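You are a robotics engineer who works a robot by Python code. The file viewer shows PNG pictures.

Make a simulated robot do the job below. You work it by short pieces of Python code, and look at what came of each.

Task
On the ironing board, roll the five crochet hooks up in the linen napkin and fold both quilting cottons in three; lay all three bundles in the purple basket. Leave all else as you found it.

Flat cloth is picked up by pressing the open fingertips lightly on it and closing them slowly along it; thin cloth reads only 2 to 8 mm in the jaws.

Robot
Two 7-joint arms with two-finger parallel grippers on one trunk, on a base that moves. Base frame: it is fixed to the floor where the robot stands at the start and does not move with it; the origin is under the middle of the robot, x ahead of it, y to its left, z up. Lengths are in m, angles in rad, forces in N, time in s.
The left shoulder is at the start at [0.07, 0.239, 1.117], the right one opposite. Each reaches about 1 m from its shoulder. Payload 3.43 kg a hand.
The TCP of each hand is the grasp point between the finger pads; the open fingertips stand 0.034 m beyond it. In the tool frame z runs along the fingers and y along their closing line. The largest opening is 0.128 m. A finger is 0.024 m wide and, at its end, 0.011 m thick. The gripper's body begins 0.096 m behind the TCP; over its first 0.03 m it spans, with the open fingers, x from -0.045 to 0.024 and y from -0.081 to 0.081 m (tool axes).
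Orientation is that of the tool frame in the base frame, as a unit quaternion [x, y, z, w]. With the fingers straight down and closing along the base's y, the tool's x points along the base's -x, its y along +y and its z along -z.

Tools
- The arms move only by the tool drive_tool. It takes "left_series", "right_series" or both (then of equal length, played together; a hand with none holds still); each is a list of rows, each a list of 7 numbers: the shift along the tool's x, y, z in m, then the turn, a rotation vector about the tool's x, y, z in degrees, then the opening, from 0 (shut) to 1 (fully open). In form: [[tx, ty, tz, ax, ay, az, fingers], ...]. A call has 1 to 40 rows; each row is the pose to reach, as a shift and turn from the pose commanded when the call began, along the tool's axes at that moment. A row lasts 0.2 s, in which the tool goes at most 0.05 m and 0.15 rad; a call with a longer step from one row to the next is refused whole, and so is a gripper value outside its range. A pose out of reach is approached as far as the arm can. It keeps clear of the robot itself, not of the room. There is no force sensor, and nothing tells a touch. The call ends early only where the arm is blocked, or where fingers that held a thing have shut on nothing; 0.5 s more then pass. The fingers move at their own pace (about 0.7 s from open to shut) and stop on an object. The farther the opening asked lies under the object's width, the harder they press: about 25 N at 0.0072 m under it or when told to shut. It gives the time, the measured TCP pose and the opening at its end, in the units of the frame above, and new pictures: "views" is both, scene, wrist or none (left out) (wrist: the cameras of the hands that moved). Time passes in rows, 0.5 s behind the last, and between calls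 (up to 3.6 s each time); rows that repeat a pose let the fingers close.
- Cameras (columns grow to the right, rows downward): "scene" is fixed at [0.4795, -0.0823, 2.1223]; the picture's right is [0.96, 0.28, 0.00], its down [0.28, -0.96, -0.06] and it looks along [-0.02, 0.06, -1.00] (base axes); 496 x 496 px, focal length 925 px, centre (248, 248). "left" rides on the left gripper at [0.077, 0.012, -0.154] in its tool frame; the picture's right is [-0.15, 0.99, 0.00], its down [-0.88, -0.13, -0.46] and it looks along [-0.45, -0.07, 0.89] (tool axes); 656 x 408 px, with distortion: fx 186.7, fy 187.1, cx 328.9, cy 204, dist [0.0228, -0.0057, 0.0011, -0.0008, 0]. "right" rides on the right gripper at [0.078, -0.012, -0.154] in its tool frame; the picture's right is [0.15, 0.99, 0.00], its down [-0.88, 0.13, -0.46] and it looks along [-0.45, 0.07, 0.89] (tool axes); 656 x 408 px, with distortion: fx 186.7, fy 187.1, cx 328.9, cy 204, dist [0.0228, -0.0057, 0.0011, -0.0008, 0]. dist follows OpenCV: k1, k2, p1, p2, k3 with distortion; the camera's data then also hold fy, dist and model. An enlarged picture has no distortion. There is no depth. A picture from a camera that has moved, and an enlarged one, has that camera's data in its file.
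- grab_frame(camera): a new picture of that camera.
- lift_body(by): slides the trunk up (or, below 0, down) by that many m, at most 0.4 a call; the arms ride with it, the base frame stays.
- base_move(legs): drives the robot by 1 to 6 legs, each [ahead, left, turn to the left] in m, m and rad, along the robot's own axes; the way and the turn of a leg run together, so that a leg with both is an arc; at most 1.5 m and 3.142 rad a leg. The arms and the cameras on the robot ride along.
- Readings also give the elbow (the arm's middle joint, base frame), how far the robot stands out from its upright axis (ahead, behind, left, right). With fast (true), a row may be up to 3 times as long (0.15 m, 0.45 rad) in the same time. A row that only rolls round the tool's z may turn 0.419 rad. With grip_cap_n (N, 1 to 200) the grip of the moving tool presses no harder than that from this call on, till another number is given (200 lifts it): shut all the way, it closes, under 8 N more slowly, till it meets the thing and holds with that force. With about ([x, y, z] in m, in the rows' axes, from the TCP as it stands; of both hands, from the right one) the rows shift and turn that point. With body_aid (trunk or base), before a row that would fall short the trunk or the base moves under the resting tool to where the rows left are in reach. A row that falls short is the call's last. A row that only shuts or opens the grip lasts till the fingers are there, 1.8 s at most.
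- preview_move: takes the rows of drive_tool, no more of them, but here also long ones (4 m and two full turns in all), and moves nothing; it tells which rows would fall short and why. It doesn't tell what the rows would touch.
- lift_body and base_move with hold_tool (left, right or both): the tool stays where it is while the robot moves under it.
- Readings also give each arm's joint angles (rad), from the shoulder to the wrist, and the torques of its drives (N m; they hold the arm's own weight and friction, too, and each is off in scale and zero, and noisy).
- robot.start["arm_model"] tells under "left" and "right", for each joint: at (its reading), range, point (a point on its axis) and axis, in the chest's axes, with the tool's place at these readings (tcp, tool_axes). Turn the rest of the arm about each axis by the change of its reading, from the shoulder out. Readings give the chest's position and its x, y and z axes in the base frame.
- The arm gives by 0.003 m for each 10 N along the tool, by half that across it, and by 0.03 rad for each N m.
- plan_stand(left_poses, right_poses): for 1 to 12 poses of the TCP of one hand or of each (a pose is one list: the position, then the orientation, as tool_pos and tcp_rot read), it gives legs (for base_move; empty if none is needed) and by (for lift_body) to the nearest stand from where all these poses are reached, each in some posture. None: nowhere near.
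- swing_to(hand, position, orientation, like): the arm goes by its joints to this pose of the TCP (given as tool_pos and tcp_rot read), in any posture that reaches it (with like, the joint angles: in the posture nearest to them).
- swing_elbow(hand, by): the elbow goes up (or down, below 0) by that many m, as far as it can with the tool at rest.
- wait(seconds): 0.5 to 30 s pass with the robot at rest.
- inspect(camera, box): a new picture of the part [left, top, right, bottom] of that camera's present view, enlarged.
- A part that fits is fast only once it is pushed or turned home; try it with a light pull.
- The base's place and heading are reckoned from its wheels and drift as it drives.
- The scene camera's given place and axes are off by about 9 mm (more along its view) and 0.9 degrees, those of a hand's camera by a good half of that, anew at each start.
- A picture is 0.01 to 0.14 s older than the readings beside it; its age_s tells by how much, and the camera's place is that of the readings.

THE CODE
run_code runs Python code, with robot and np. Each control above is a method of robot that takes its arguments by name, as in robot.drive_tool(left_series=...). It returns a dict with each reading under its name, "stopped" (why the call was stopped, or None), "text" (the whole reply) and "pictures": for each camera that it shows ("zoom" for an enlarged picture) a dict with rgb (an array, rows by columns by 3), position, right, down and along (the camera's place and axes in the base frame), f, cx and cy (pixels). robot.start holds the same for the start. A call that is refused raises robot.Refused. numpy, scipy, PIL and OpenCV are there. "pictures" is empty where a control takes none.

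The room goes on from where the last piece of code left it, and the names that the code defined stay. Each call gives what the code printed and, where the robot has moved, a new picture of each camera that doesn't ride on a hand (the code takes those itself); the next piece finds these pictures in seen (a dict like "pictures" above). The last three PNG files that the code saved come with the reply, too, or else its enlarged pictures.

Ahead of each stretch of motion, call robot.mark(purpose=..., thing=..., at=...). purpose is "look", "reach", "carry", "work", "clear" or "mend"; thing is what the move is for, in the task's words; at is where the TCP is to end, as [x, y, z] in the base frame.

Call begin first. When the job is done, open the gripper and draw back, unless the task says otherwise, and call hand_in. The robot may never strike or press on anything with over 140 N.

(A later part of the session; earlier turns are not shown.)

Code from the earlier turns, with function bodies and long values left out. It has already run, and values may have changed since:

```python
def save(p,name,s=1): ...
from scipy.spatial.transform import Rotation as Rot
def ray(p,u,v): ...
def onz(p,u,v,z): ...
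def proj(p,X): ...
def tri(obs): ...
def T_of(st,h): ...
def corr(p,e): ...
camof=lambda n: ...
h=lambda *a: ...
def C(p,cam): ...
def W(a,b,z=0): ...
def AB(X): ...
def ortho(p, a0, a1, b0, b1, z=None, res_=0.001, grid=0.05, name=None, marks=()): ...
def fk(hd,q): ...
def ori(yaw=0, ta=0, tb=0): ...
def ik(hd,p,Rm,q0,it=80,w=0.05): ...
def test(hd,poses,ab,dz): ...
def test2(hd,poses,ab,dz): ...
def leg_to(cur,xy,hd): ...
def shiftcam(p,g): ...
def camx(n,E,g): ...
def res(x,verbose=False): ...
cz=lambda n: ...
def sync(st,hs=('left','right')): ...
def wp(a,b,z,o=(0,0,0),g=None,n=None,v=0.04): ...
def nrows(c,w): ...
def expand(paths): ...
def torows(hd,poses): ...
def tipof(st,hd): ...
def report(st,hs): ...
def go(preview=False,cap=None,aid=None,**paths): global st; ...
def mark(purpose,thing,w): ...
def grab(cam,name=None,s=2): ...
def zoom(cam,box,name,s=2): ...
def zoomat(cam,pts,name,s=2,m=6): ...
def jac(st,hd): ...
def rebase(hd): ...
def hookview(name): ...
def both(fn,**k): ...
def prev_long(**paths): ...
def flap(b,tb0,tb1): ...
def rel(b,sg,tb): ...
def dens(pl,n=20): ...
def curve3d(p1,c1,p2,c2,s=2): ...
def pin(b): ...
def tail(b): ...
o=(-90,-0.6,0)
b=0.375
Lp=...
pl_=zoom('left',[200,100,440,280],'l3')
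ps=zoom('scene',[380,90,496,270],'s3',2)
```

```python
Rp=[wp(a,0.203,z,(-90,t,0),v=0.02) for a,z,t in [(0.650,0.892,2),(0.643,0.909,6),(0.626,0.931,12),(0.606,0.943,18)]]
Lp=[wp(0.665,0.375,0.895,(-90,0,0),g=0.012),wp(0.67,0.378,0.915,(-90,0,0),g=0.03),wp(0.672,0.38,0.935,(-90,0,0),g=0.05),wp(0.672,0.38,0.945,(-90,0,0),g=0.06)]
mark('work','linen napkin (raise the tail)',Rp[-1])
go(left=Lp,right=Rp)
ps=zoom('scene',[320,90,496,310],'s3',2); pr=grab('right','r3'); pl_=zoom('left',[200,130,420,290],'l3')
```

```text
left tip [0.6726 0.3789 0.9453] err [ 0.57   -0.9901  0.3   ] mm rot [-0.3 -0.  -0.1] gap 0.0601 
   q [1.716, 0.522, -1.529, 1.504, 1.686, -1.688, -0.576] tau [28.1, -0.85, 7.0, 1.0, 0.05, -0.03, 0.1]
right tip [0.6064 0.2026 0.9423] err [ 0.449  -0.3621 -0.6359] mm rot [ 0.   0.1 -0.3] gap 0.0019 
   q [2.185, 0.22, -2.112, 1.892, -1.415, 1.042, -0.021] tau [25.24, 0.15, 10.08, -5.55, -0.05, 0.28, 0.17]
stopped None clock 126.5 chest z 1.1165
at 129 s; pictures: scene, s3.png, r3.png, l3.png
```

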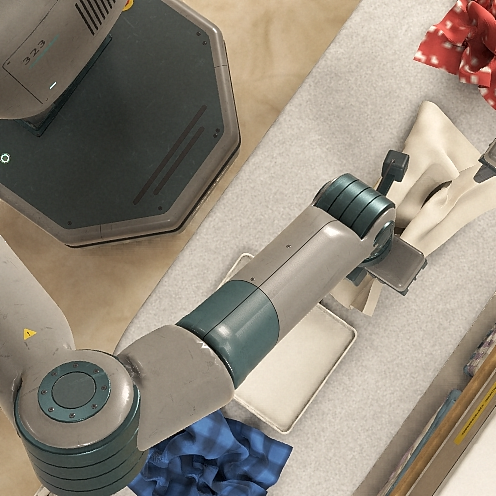

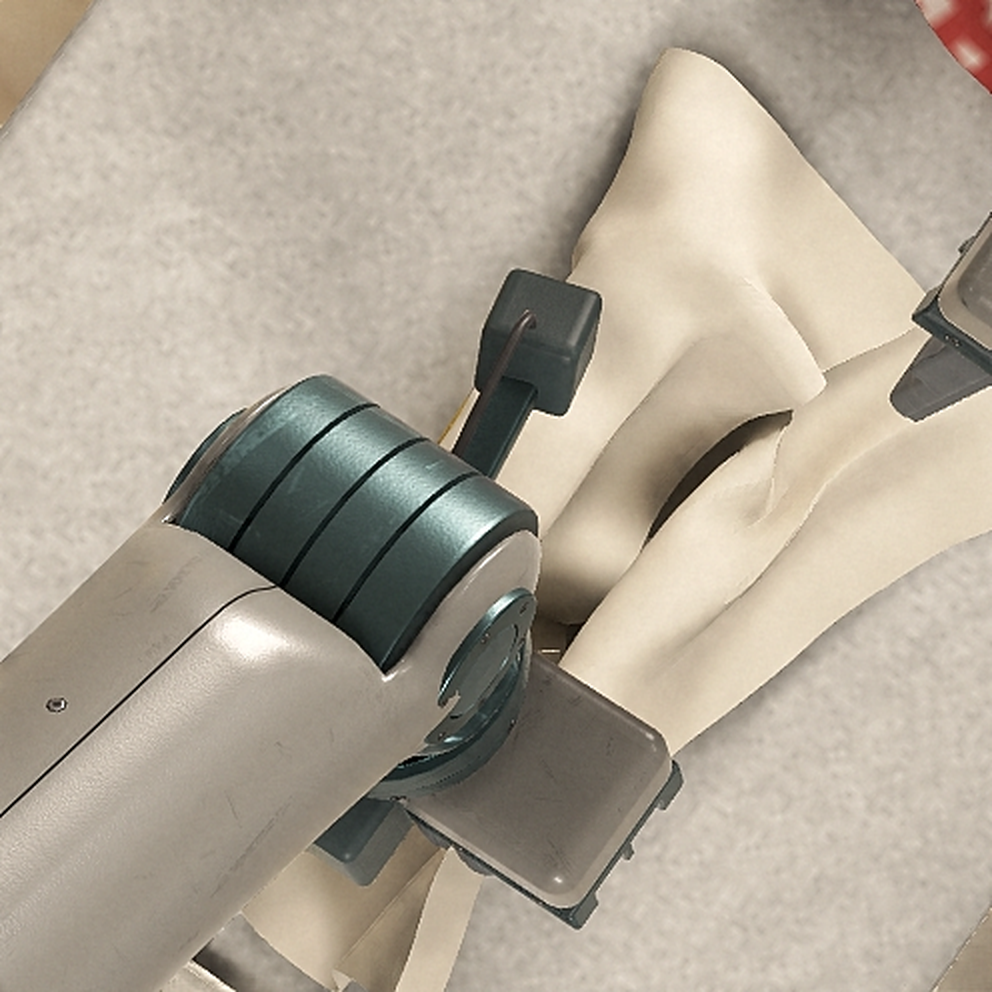

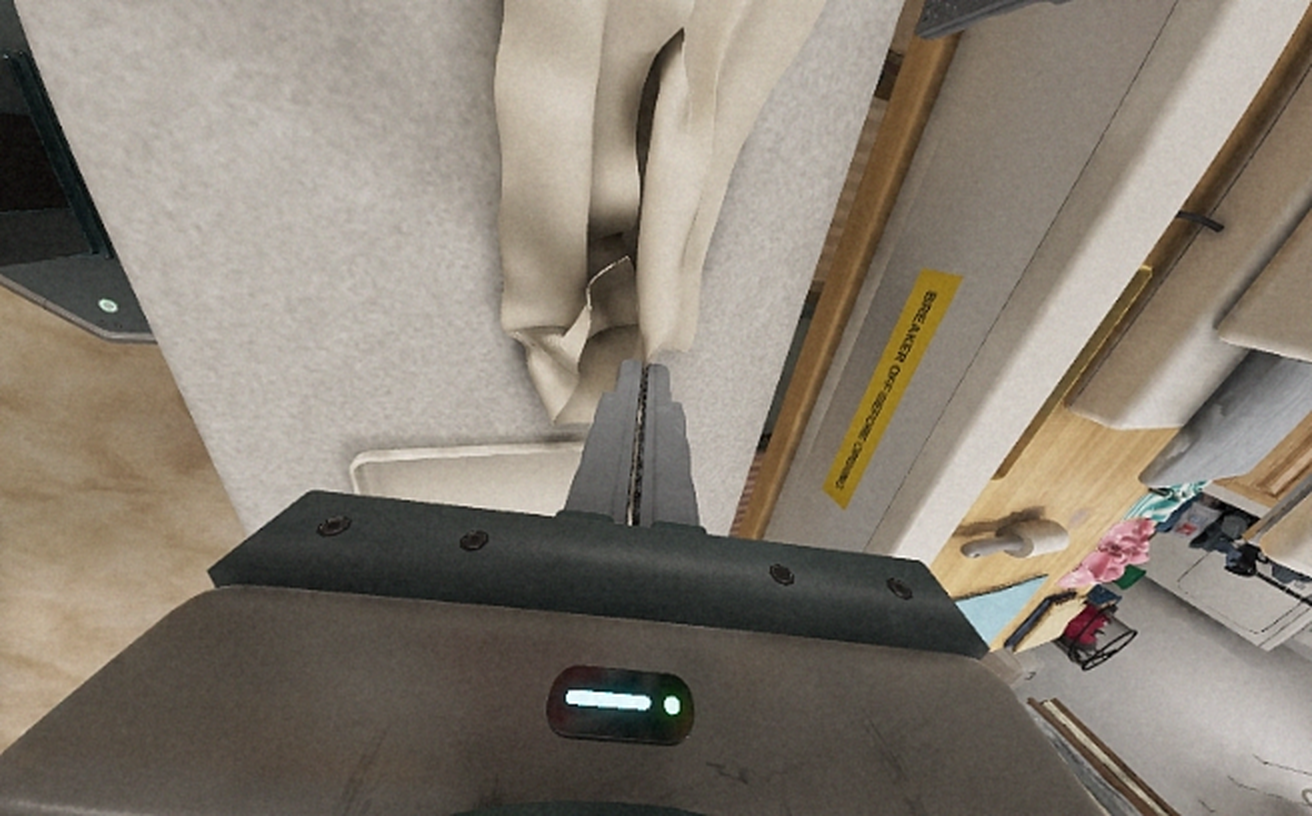

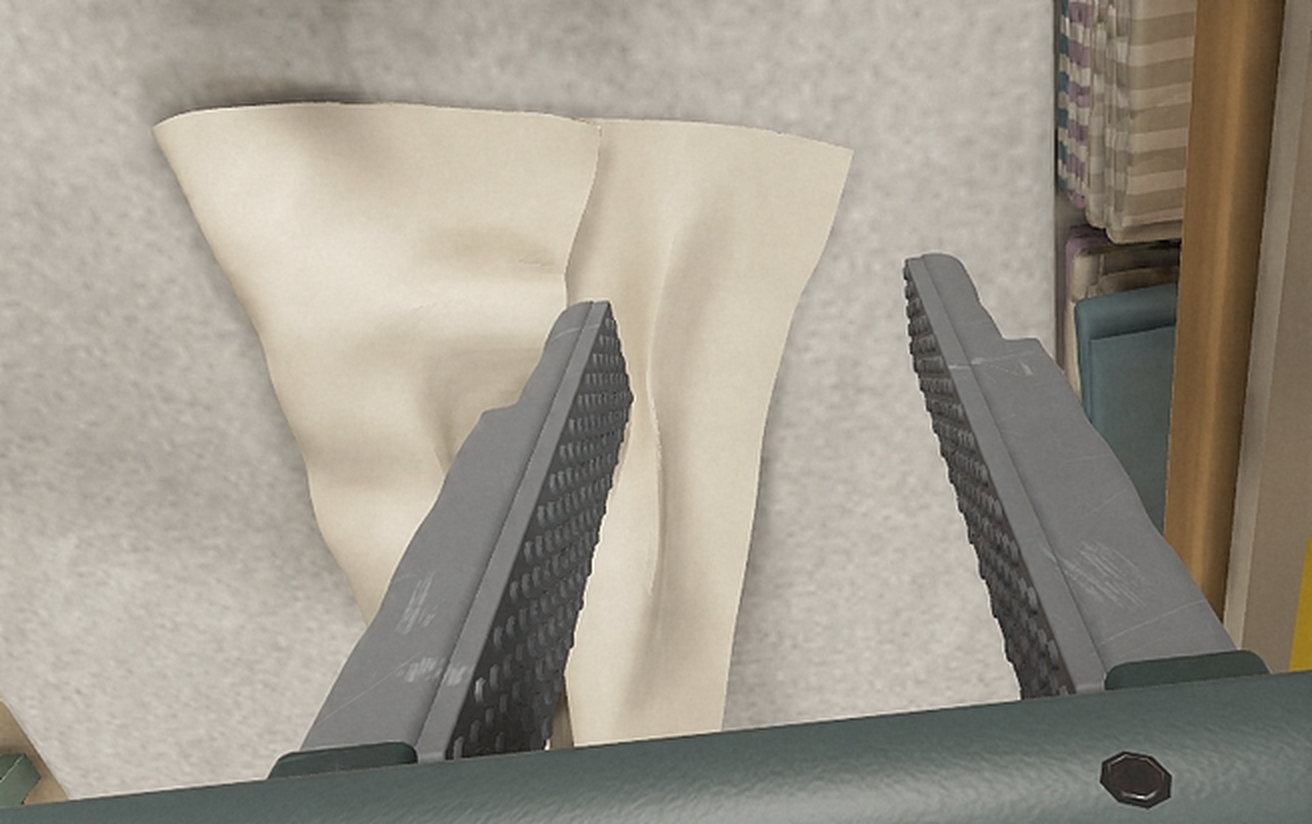

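```python
e_s=[(990,535),(920,560),(835,620),(760,690),(678,752)]
e_r=[(822,0),(770,80),(735,150),(710,230),(697,300),(693,350)]
e_l=[(853,151),(830,225),(800,300),(778,375),(763,445),(745,600),(722,730)]
print('s-r');curve3d(ps,e_s,pr,e_r)
print('s-l');curve3d(ps,e_s[:4],pl_,e_l)
print('l-r');curve3d(pl_,e_l[2:],pr,e_r)
print(AB(onz(pl_,*h(853,151),0.879)))
print('crest');curve3d(ps,[(800,520),(740,590),(690,640)],pl_,[(670,240),(650,340),(660,450),(660,540),(650,600)])
ortho(ps,0.52,0.72,0.22,0.46,z=0.895,res_=0.0003,grid=0.02,name='o1.png')
```

```text
s-r
[0.6929 0.3725 0.861 ] [0.0002, 0.0002]
[0.6784 0.351  0.8718] [0.0003, 0.0003]
[0.6676 0.3215 0.8732] [0.0001, 0.0001]
[0.6607 0.2906 0.8784] [0.0005, 0.0005]
[0.648  0.2572 0.903 ] [0.0001, 0.0001]
s-l
[0.693  0.3723 0.8611] [0.0, 0.0]
[0.6757 0.3475 0.8894] [0.0, 0.0]
[0.6659 0.319  0.8855] [0.0, 0.0]
[0.6707 0.3026 0.8048] [0.0, 0.0]
l-r
[0.681  0.3519 0.8671] [0.0001, 0.0001]
[0.6715 0.3298 0.8699] [0.0001, 0.0001]
[0.6641 0.3107 0.8775] [0.0, 0.0]
[0.6518 0.2664 0.8946] [0.0, 0.0]
[0.6408 0.2398 0.9202] [0.0002, 0.0002]
[0.7002 0.3962 0.879 ]
crest
[0.6384 0.3343 0.9008] [0.0, 0.0]
[0.6336 0.3037 0.9191] [0.0, 0.0]
[0.6295 0.2856 0.9098] [0.0018, 0.0018]
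at 129 s; pictures: o1.png
```

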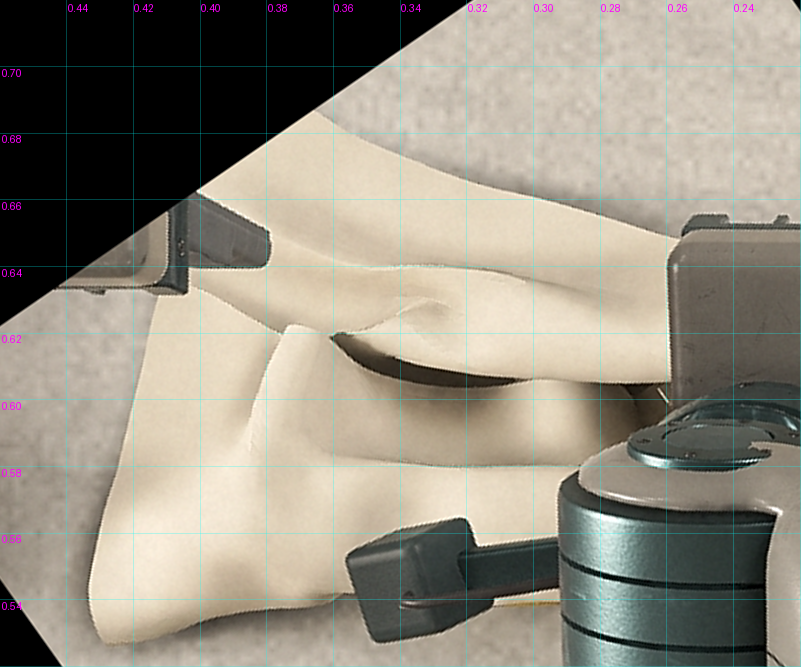

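```python
o=(-90,-0.2,0); b=0.358
Lp=[wp(0.655,b,0.915,o,g=0.050,n=2),wp(0.655,b,0.885,o,n=2),wp(0.655,b,0.8785,o,n=1),wp(0.655,b,0.8785,o,n=1),wp(0.650,b,0.8785,o,g=0.0,n=8),wp(0.650,b,0.8785,o,n=1)]
mark('reach','linen napkin (far edge)',Lp[-1])
go(left=Lp)
pl_=zoom('left',[200,100,440,280],'l3'); ps=zoom('scene',[320,90,496,310],'s3',2)
```

```text
left tip [0.6511 0.3564 0.8806] err [ 0.8543 -1.5321  2.1002] mm rot [-0.4 -0.4 -0.3] gap 0.0025 
   q [1.634, 0.52, -1.569, 1.611, 1.621, -1.593, -0.482] tau [23.29, -0.24, 5.32, 1.12, 0.15, -0.15, 0.06]
stopped None clock 133.5 chest z 1.1166
at 136 s; pictures: scene, l3.png, s3.png
```

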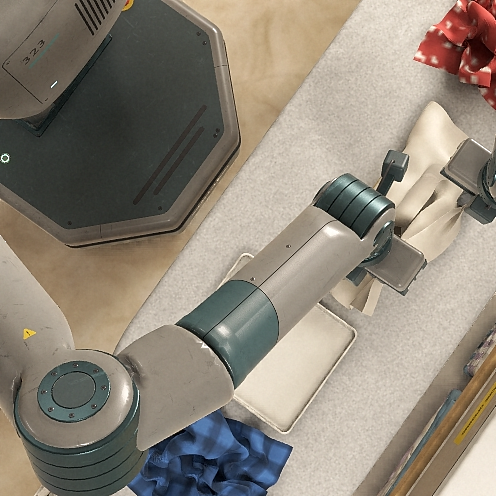

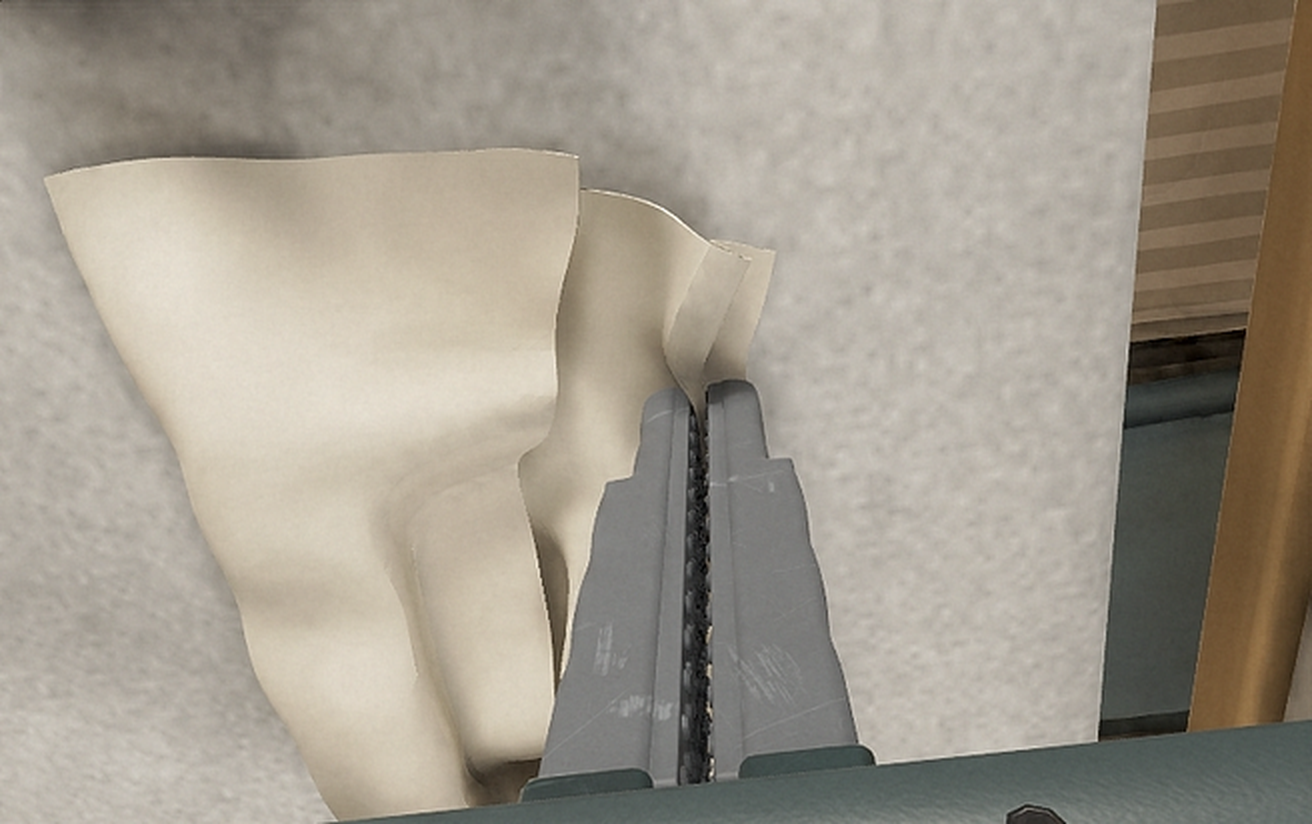

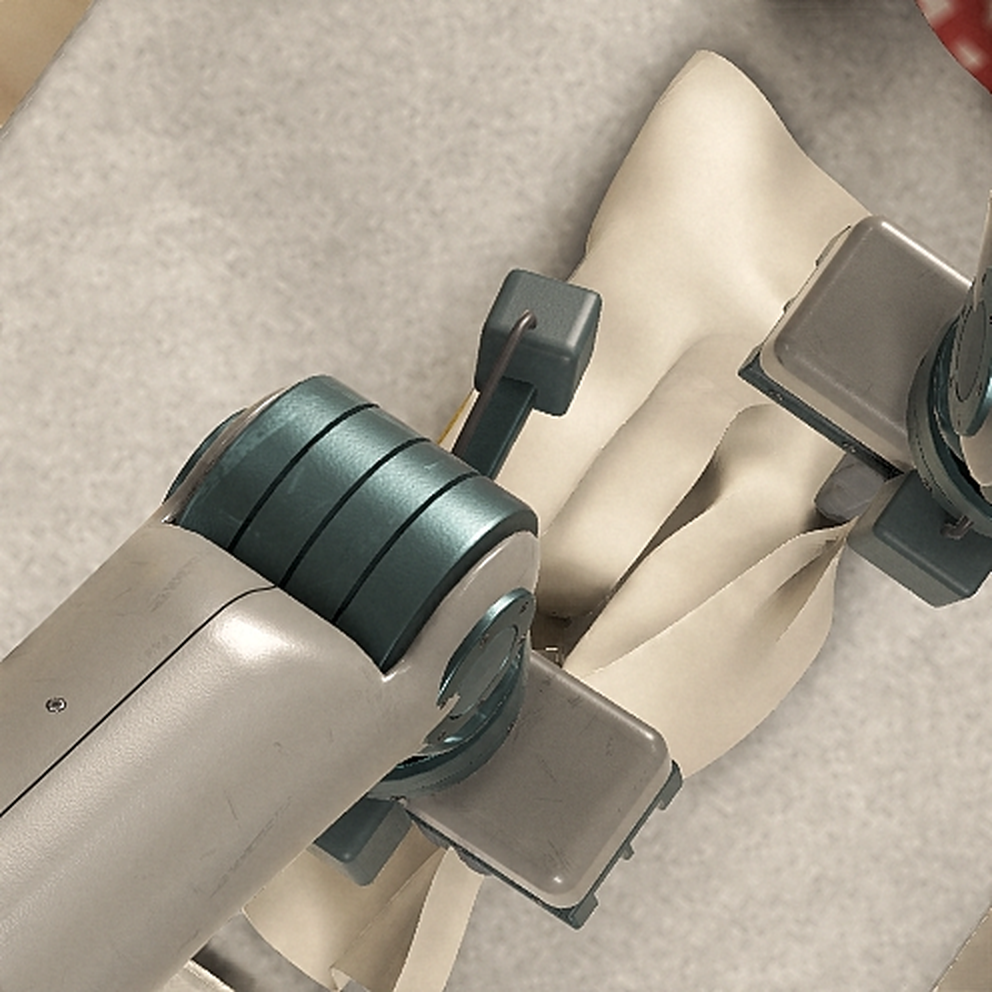

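```python
seq=[(0.649,0.894,2,0.362),(0.642,0.912,7,0.37),(0.626,0.932,13,0.38),(0.603,0.944,20,0.385),(0.578,0.946,28,0.387),(0.558,0.940,34,0.387),(0.545,0.927,37,0.387)]
Lp=[wp(a,b,z,(-90,t,0),v=0.02) for a,z,t,b in seq]
Rp=[wp(0.606,0.203,0.943,(-90,18,0))]*3+[wp(a,0.203,z,(-90,t,0),v=0.02) for a,z,t,b in seq[3:]]
mark('work','linen napkin (wrap the tail over)',Rp[-1])
go(left=Lp,right=Rp)
pr=zoom('right',[220,0,440,260],'r3'); pl_=zoom('left',[200,80,440,280],'l3'); ps=zoom('scene',[300,85,496,310],'s3',2)
```

```text
left tip [0.545  0.385  0.9277] err [-0.1725 -1.6525  0.5464] mm rot [-0.7 -0.1 -0.2] gap 0.0025 
   q [1.689, 0.745, -1.604, 2.508, 1.016, -1.644, 0.182] tau [18.64, 0.39, 4.6, 1.02, -0.63, -1.15, 0.13]
right tip [0.5452 0.2052 0.9272] err [0.1909 2.0674 0.1464] mm rot [ 0.1 -0.   0.2] gap 0.002 
   q [2.265, 0.101, -2.18, 2.302, -1.974, 1.098, 0.71] tau [22.14, 3.37, 5.87, -3.84, 0.4, 1.68, 0.12]
stopped None clock 139.4 chest z 1.1168
at 142 s; pictures: scene, r3.png, l3.png, s3.png
```

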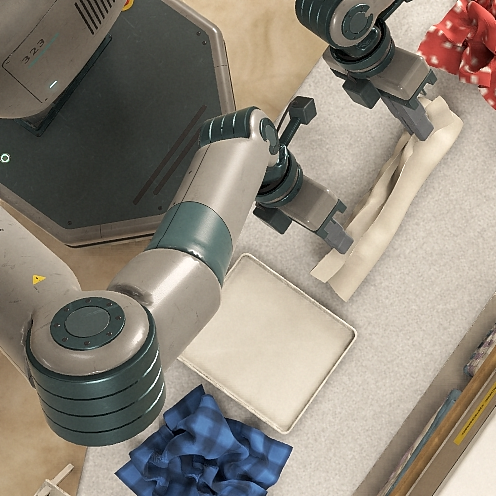

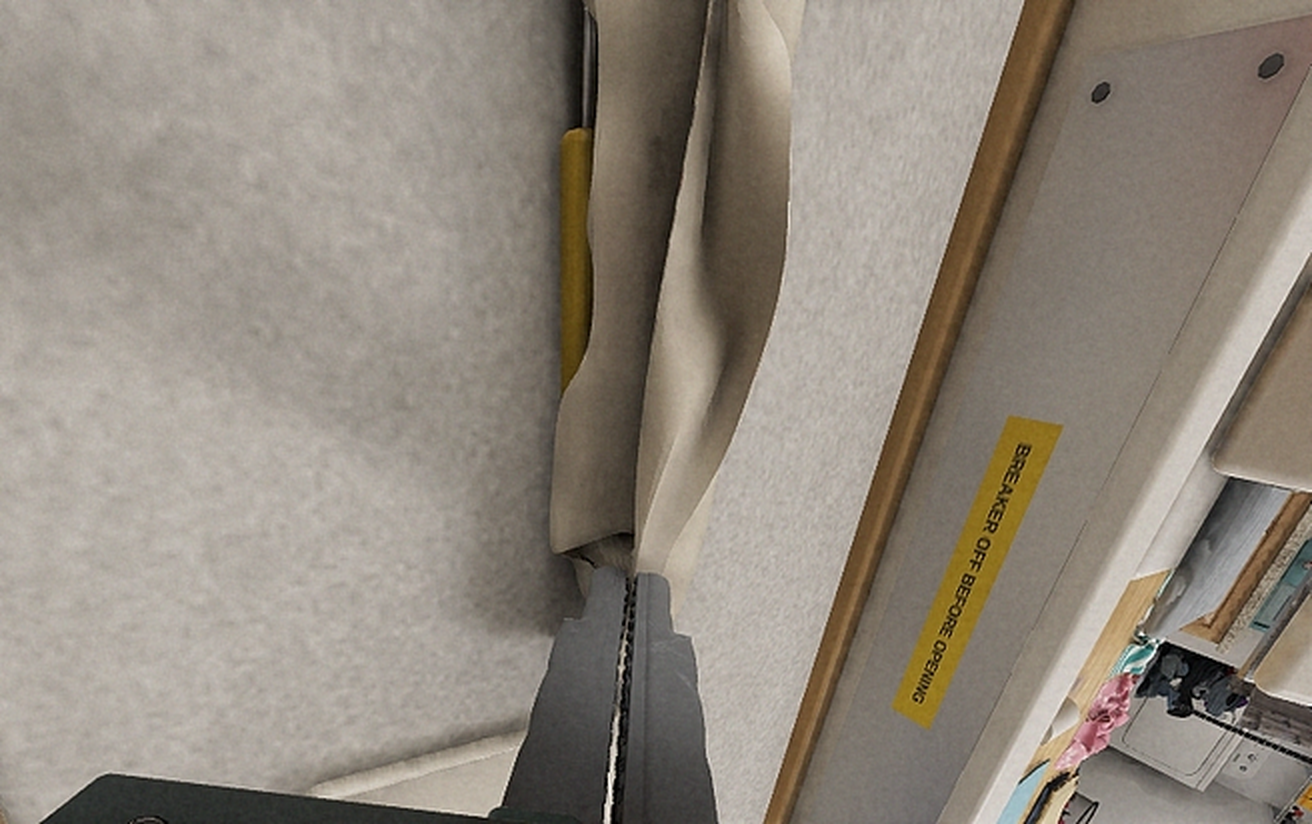

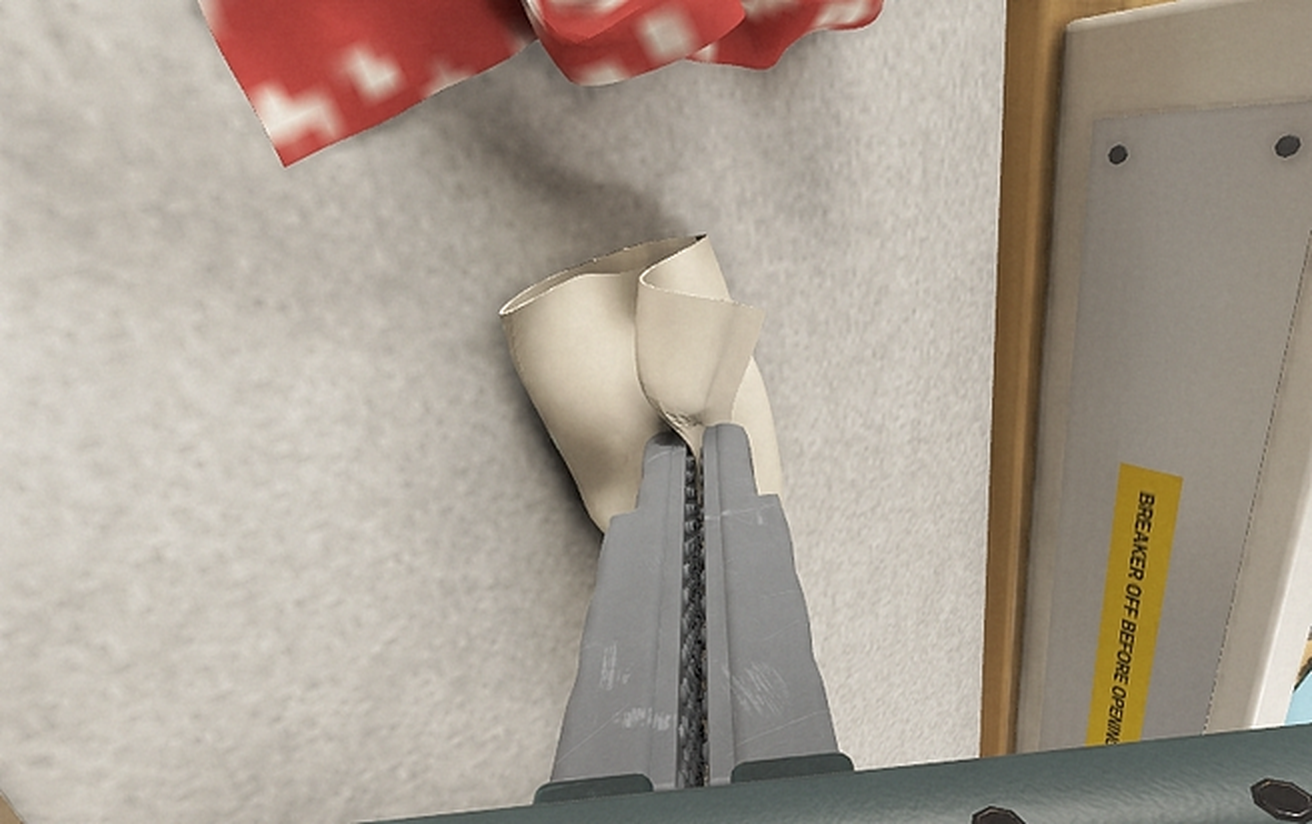

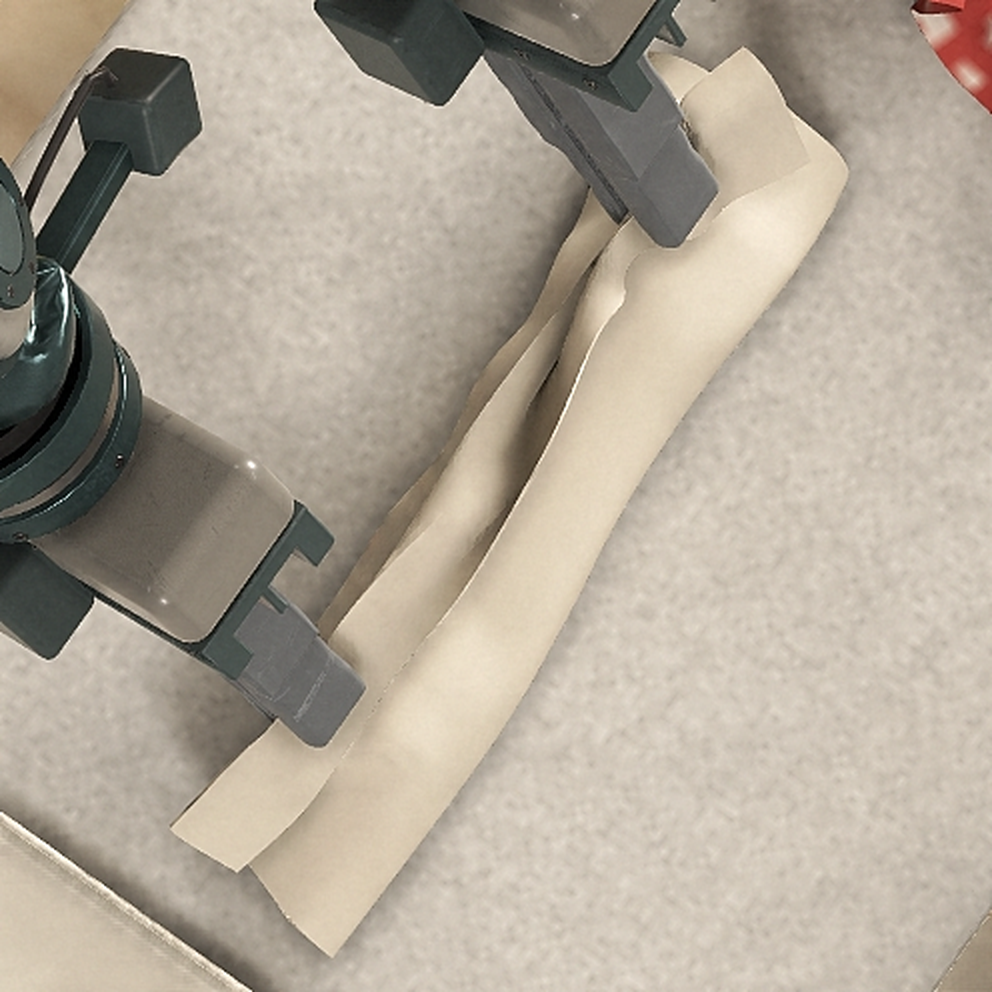

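```python
seq=[(0.538,0.921,33,0.0,1),(0.533,0.915,30,0.0,1),(0.535,0.917,26,0.036,3),(0.520,0.913,16,0.04,2),(0.502,0.903,6,0.04,2),(0.492,0.892,2,0.04,2),(0.472,0.892,2,0.04,2),(0.462,0.925,6,0.04,2),(0.462,0.945,10,0.05,1)]
Lp=[wp(a,0.383,z,(-90,t,0),g=g,n=n) for a,z,t,g,n in seq]; Rp=[wp(a,0.205,z,(-90,t,0),g=g,n=n) for a,z,t,g,n in seq]
mark('work','linen napkin (lay the tail end down)',Rp[6])
go(left=Lp,right=Rp)
pr=zoom('right',[300,0,520,260],'r3'); pl_=zoom('left',[300,80,520,280],'l3'); ps=zoom('scene',[300,85,496,310],'s3',2)
```

```text
left tip [0.4624 0.3826 0.9452] err [ 0.238  -0.3347  0.2165] mm rot [-0.2 -0.2 -0.2] gap 0.0505 
   q [1.785, 0.737, -1.494, 2.374, 1.66, -1.621, 0.07] tau [19.06, -2.76, 4.86, -0.11, -0.26, -0.04, 0.13]
right tip [0.4616 0.2053 0.9447] err [-0.3855  0.3256 -0.2835] mm rot [-0.1  0.  -0.1] gap 0.0499 
   q [2.295, 0.211, -2.056, 2.185, -1.279, 1.002, 0.182] tau [21.51, 0.93, 8.57, -5.32, 0.08, 0.28, 0.08]
stopped None clock 145.9 chest z 1.1165
at 146 s; pictures: scene, r3.png, l3.png, s3.png
```

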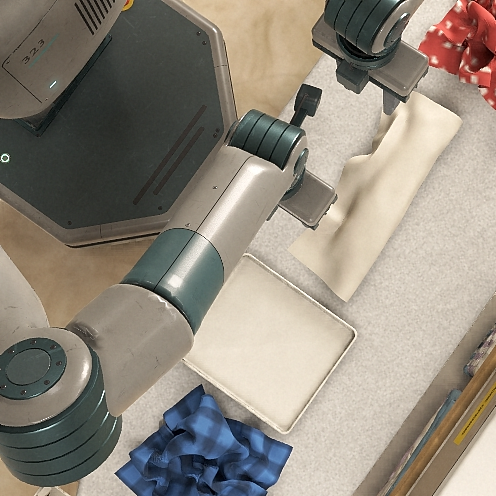

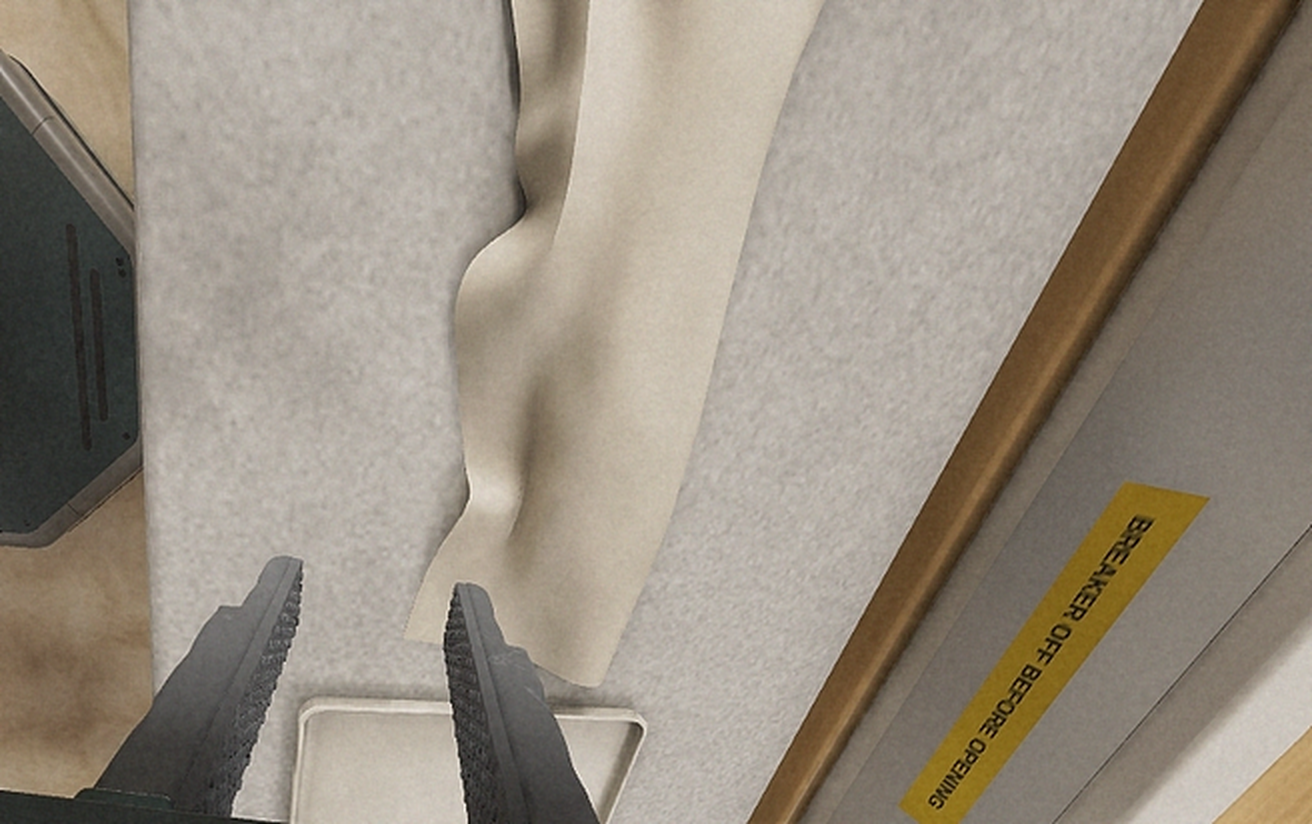

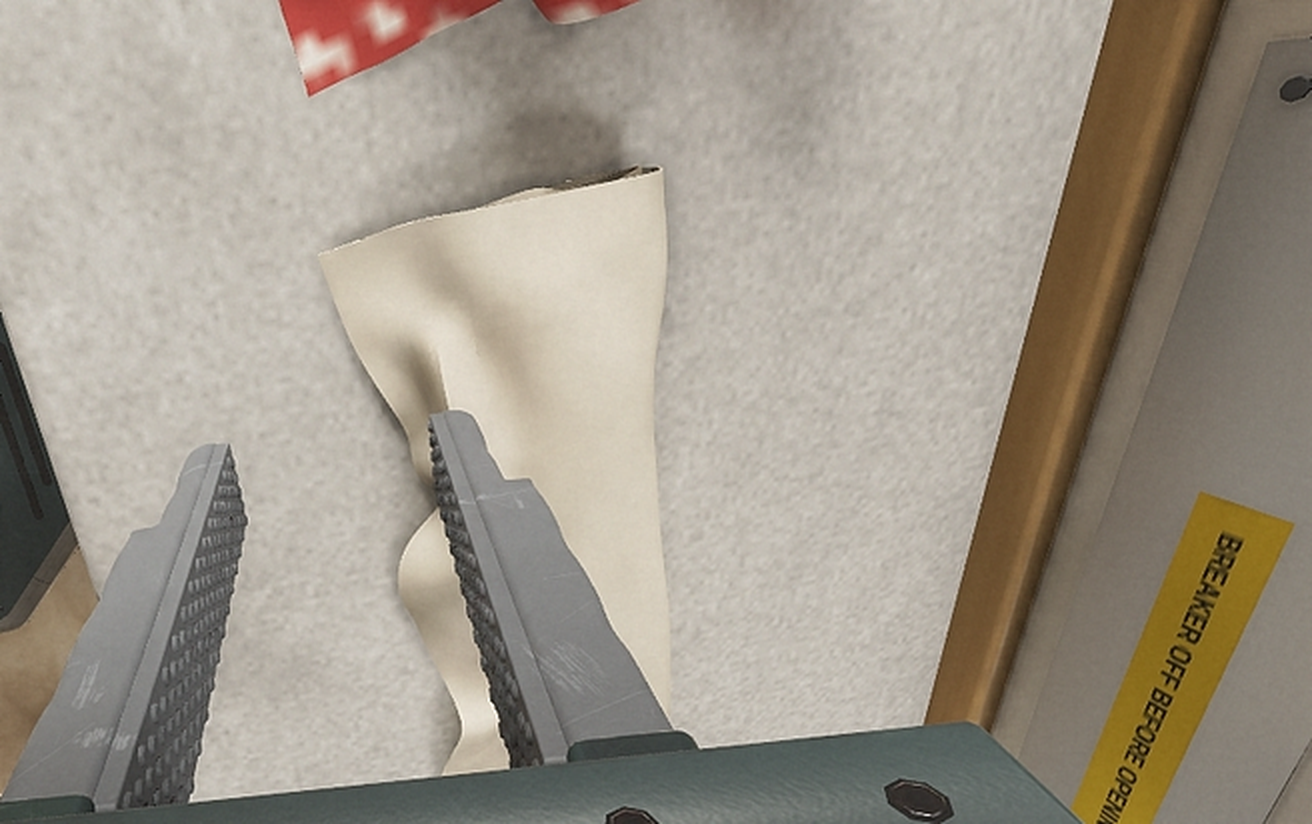

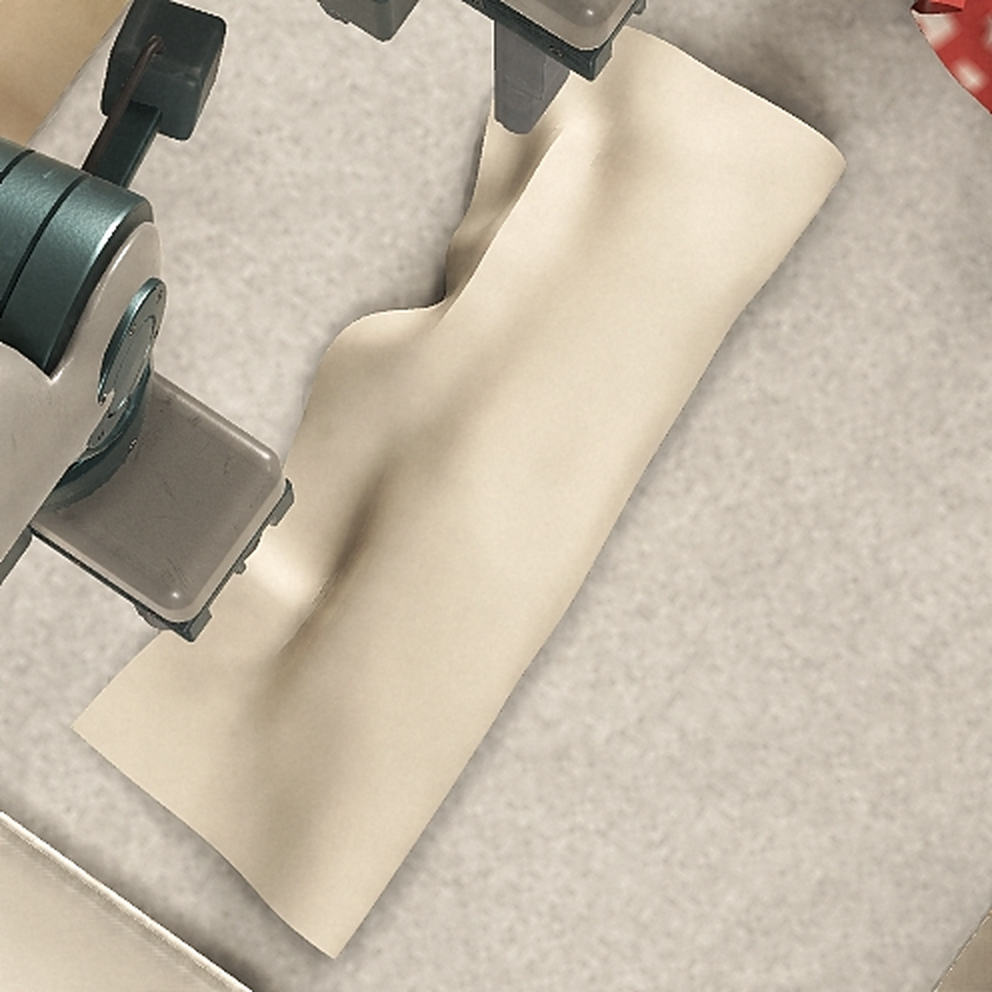

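```python
ortho(ps,0.46,0.62,0.12,0.46,z=0.89,res_=0.0003,grid=0.02,name='o1.png')
print('far side');curve3d(ps,[(735,320),(640,480),(560,615),(470,760)],pr,[(825,0),(780,120),(740,250),(700,420),(660,560),(602,684)])
print('near edge');curve3d(ps,[(470,200),(445,300),(380,315),(325,350),(285,460)],pr,[(510,0),(520,120),(524,210),(480,250),(457,300),(465,450),(468,500),(430,560),(405,637)])
```

```text
far side
[0.5858 0.3764 0.8925] [0.0002, 0.0002]
[0.5904 0.3208 0.8902] [0.0005, 0.0005]
[0.5935 0.2714 0.8962] [0.0002, 0.0002]
[0.5959 0.2191 0.8995] [0.0006, 0.0006]
near edge
[0.4992 0.3653 0.8715] [0.0004, 0.0004]
[0.5109 0.3359 0.8671] [0.0001, 0.0001]
[0.4971 0.3189 0.8747] [0.0, 0.0]
[0.4897 0.3001 0.877 ] [0.0003, 0.0003]
[0.4991 0.2647 0.8782] [0.0001, 0.0001]
at 146 s; pictures: o1.png
```

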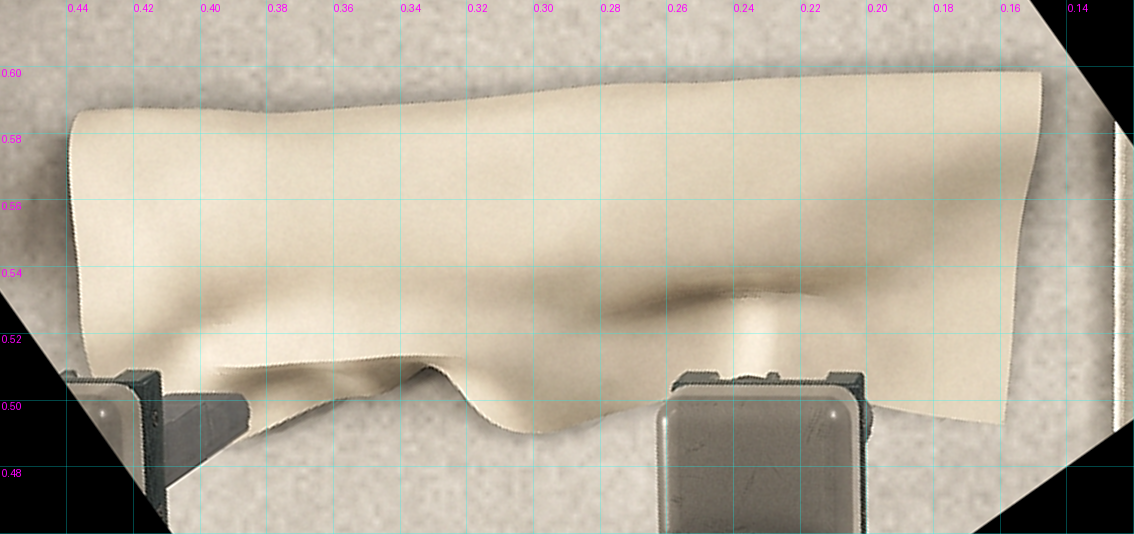

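```python
o=(-90,0,0)
Rp=[wp(0.52,0.27,0.95,(-90,4,0),g=0.078),wp(0.563,0.31,0.935,o),wp(0.563,0.31,0.886,o,v=0.02)]
Lp=[wp(0.46,0.50,0.98,(-70,6,0),g=0.06),wp(0.46,0.55,0.99,(-50,3,0)),wp(0.46,0.57,0.99,(-35,0,0))]
mark('reach','linen napkin roll',Rp[-1])
go(left=Lp,right=Rp)
go(right=[wp(0.563,0.31,0.886,o,g=0.056,n=3),wp(0.563,0.31,0.886,o,g=0.036,n=1),wp(0.563,0.31,0.886,o,n=3)],cap=9)
pr=zoom('right',[220,40,440,270],'r3'); pl_=grab('left','l3')
```

```text
left tip [0.4604 0.5696 0.9895] err [ 0.2023 -0.3596 -0.5   ] mm rot [-0.2 -0.3  0.1] gap 0.0605 
   q [1.892, 1.161, -1.517, 2.176, 1.869, -1.777, 0.443] tau [15.02, -4.87, 5.45, -0.62, 0.05, -0.01, -0.06]
right tip [0.5633 0.3098 0.8851] err [ 0.1821 -0.0511 -0.9   ] mm rot [-0.3 -0.2 -0.2] gap 0.0779 
   q [2.002, -0.003, -2.037, 1.581, -1.107, 1.143, -0.192] tau [26.8, 3.64, 9.65, -5.04, 0.06, 0.18, 0.09]
stopped None clock 148.6 chest z 1.1172
right tip [0.5637 0.3106 0.8857] err [ 0.7228  0.7902 -0.3   ] mm rot [-0.2  0.1 -0.1] gap 0.0427 
   q [2.0, -0.005, -2.033, 1.573, -1.105, 1.152, -0.197] tau [25.37, 2.35, 9.89, -5.54, 0.25, 0.05, 0.03]
stopped None clock 152.9 chest z 1.1172
at 155 s; pictures: scene, r3.png, l3.png
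```

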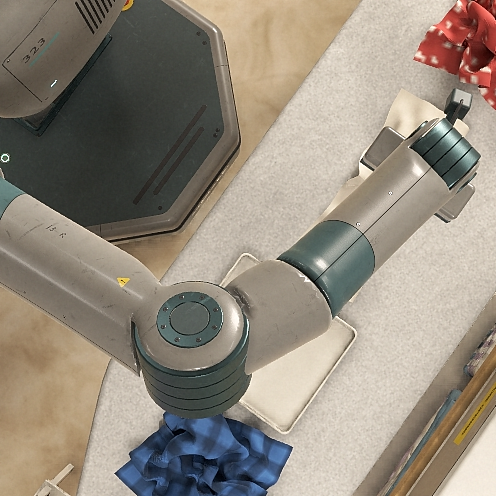

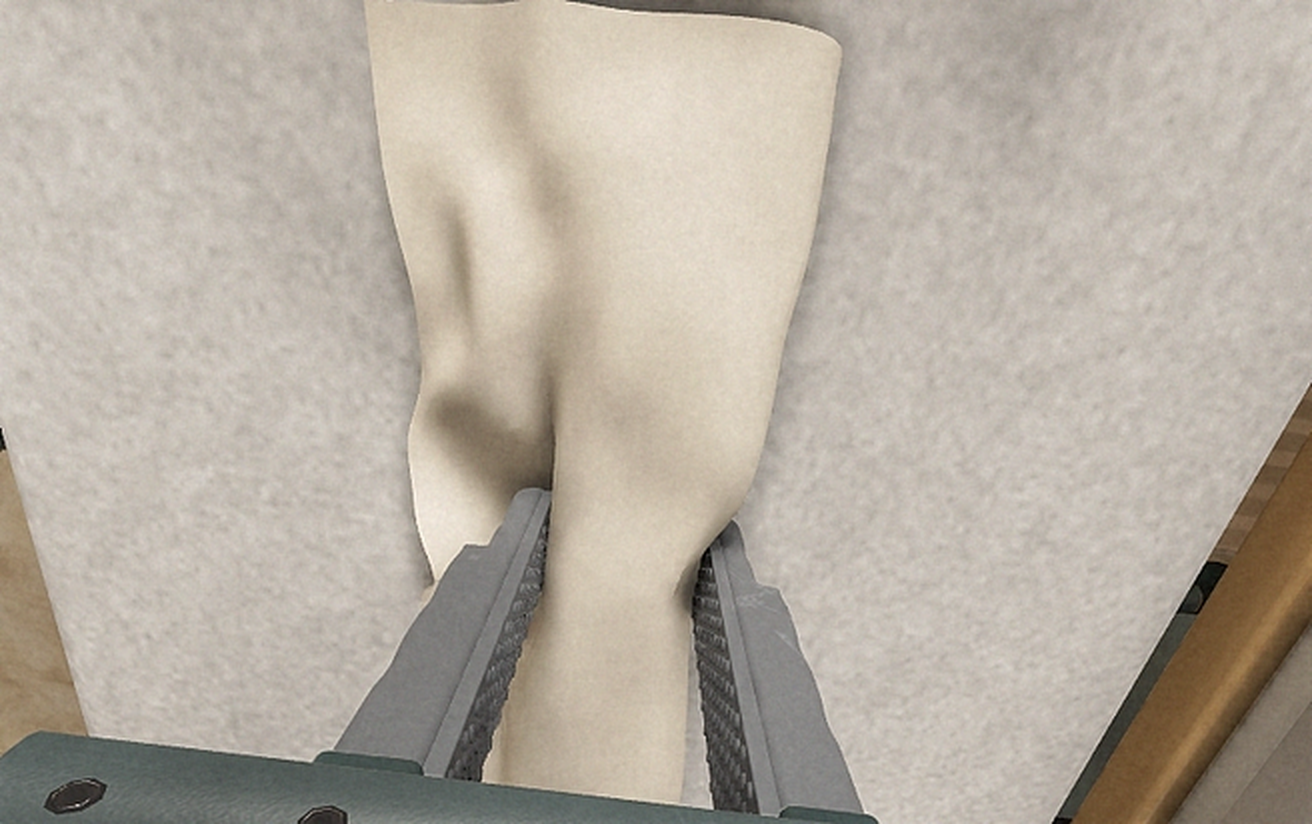

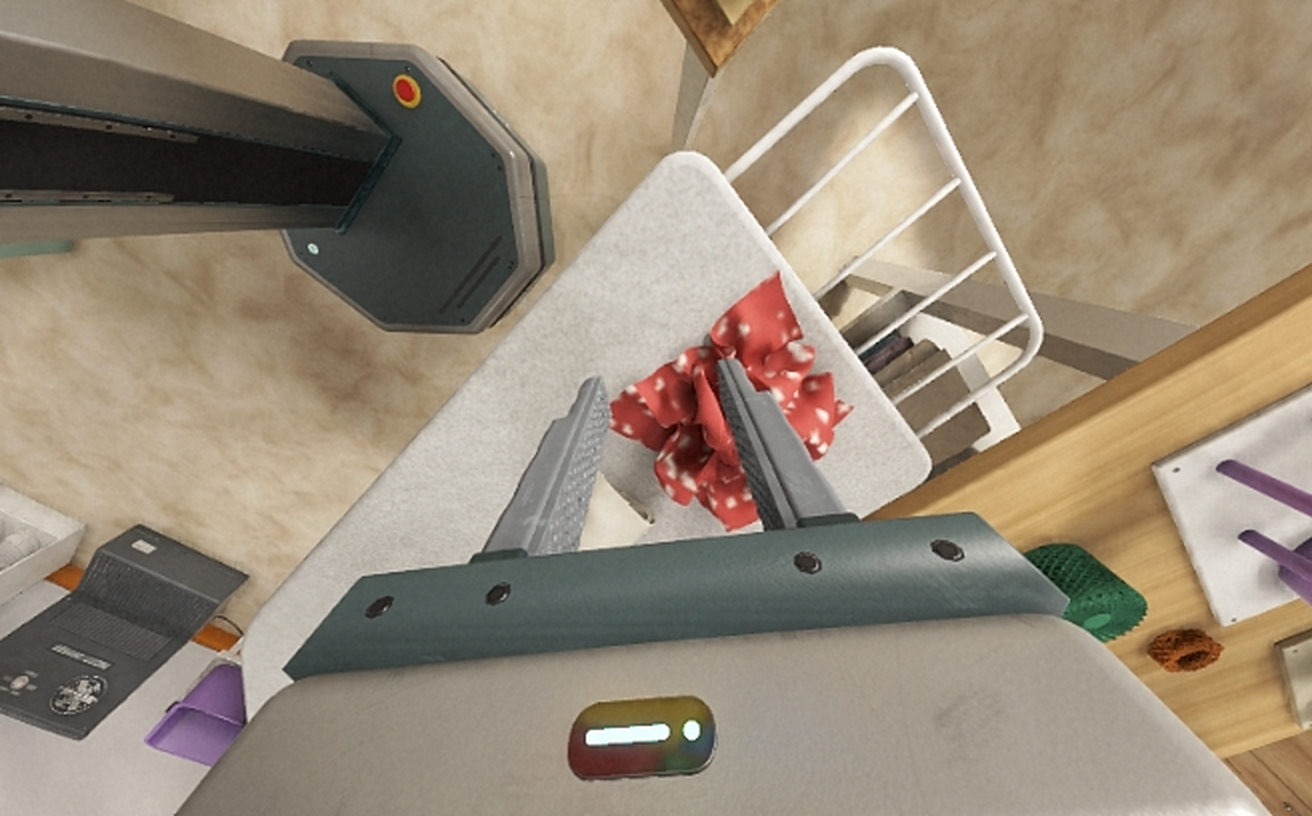

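```python
def ori2(yaw,roll):
    # roll about the bundle's own axis (tool x); >0 lowers the -y finger side
    return ori(yaw,0,0)@Rot.from_rotvec([-np.radians(roll),0,0]).as_matrix()
print(AB(ori2(0,30).T),AB(ori2(-90,30).T))
Rp=[wp(0.563,0.31,0.905,ori2(-90,5),n=2),wp(0.563,0.305,0.935,ori2(-82,18),n=3),wp(0.562,0.27,0.955,ori2(-40,35)),wp(0.56,0.25,0.955,ori2(0,42))]
Lp=[wp(0.46,0.57,0.99,(-35,0,0)),wp(0.465,0.575,0.985,(-28,0,0)),wp(0.48,0.59,0.965,(-10,0,0)),wp(0.49,0.60,0.96,(0,0,0))]
mark('work','linen napkin roll (roll onto its tail)',wp(0.56,0.18,0.888,(0,0,0)))
go(left=Lp,right=Rp)
pr=grab('right','r3'); pl_=zoom('left',[0,60,260,300],'l3'); ps=zoom('scene',[260,110,496,346],'s3',2)
```

```text
[[-1.    -0.     0.   ]
 [-0.     0.866  0.5  ]
 [ 0.     0.5   -0.866]] [[-0.     1.     0.   ]
 [ 0.866  0.     0.5  ]
 [ 0.5    0.    -0.866]]
clock: 158.0
left_tool_pos: [0.6448, 0.38, 1.0101]
left_tcp_rot: [0.35, 0.937, 0.0, 0.003]
left_finger_gap: 0.0605
left_joint angles: [1.871, 1.173, -1.541, 2.143, 1.829, -1.758, 0.641]
left_joint torques: [15.61, -5.73, 5.7, 0.14, 0.16, -0.05, 0.05]
left_elbow: [0.538, 0.695, 1.176]
right_tool_pos: [0.6146, 0.074, 0.9731]
right_tcp_rot: [0.662, 0.717, 0.168, 0.139]
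right_finger_gap: 0.0364
right_joint angles: [2.215, 0.14, -2.089, 2.023, -1.613, 0.836, -0.119]
right_joint torques: [23.51, 1.92, 9.31, -5.61, -0.11, 0.28, 0.05]
right_elbow: [0.379, -0.199, 1.361]
left joints allow a turn about the tool's z of: [3.665, -2.269]
right joints allow a turn about the tool's z of: [3.142, -2.793]
trunk travel left (down, up): [-0.597, 0.343]
robot x, y, heading: [0.0751, 0.2034, -0.358]
stands out: [0.59, 0.3, 0.7, 0.35]
chest position: [0.0834, 0.2039, 1.1169]
chest axes: [[0.936, -0.3521, -0.0036], [0.3521, 0.936, -0.0016], [0.0039, 0.0002, 1.0]]
stopped in row 8 (right hand): the held thing left the tool; the commanded pose is now the measured one
left tip [0.4721 0.5809 0.9761] err [-18.098  -19.0736  16.1   ] mm rot [ -0.1  -0.3 -20.6] gap 0.0605 
   q [1.871, 1.173, -1.541, 2.143, 1.829, -1.758, 0.641] tau [15.61, -5.73, 5.7, 0.14, 0.16, -0.05, 0.05]
right tip [0.563  0.2904 0.9423] err [-9.7408 56.3417 -7.1669] mm rot [ -9.6  15.  -64.1] gap 0.0364 
   q [2.215, 0.14, -2.089, 2.023, -1.613, 0.836, -0.119] tau [23.51, 1.92, 9.31, -5.61, -0.11, 0.28, 0.05]
stopped stopped in row 8 (right hand): the held thing left the tool; the commanded pose is now the measured one clock 158.0 chest z 1.1169
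at 158 s; pictures: scene, r3.png, l3.png, s3.png
```

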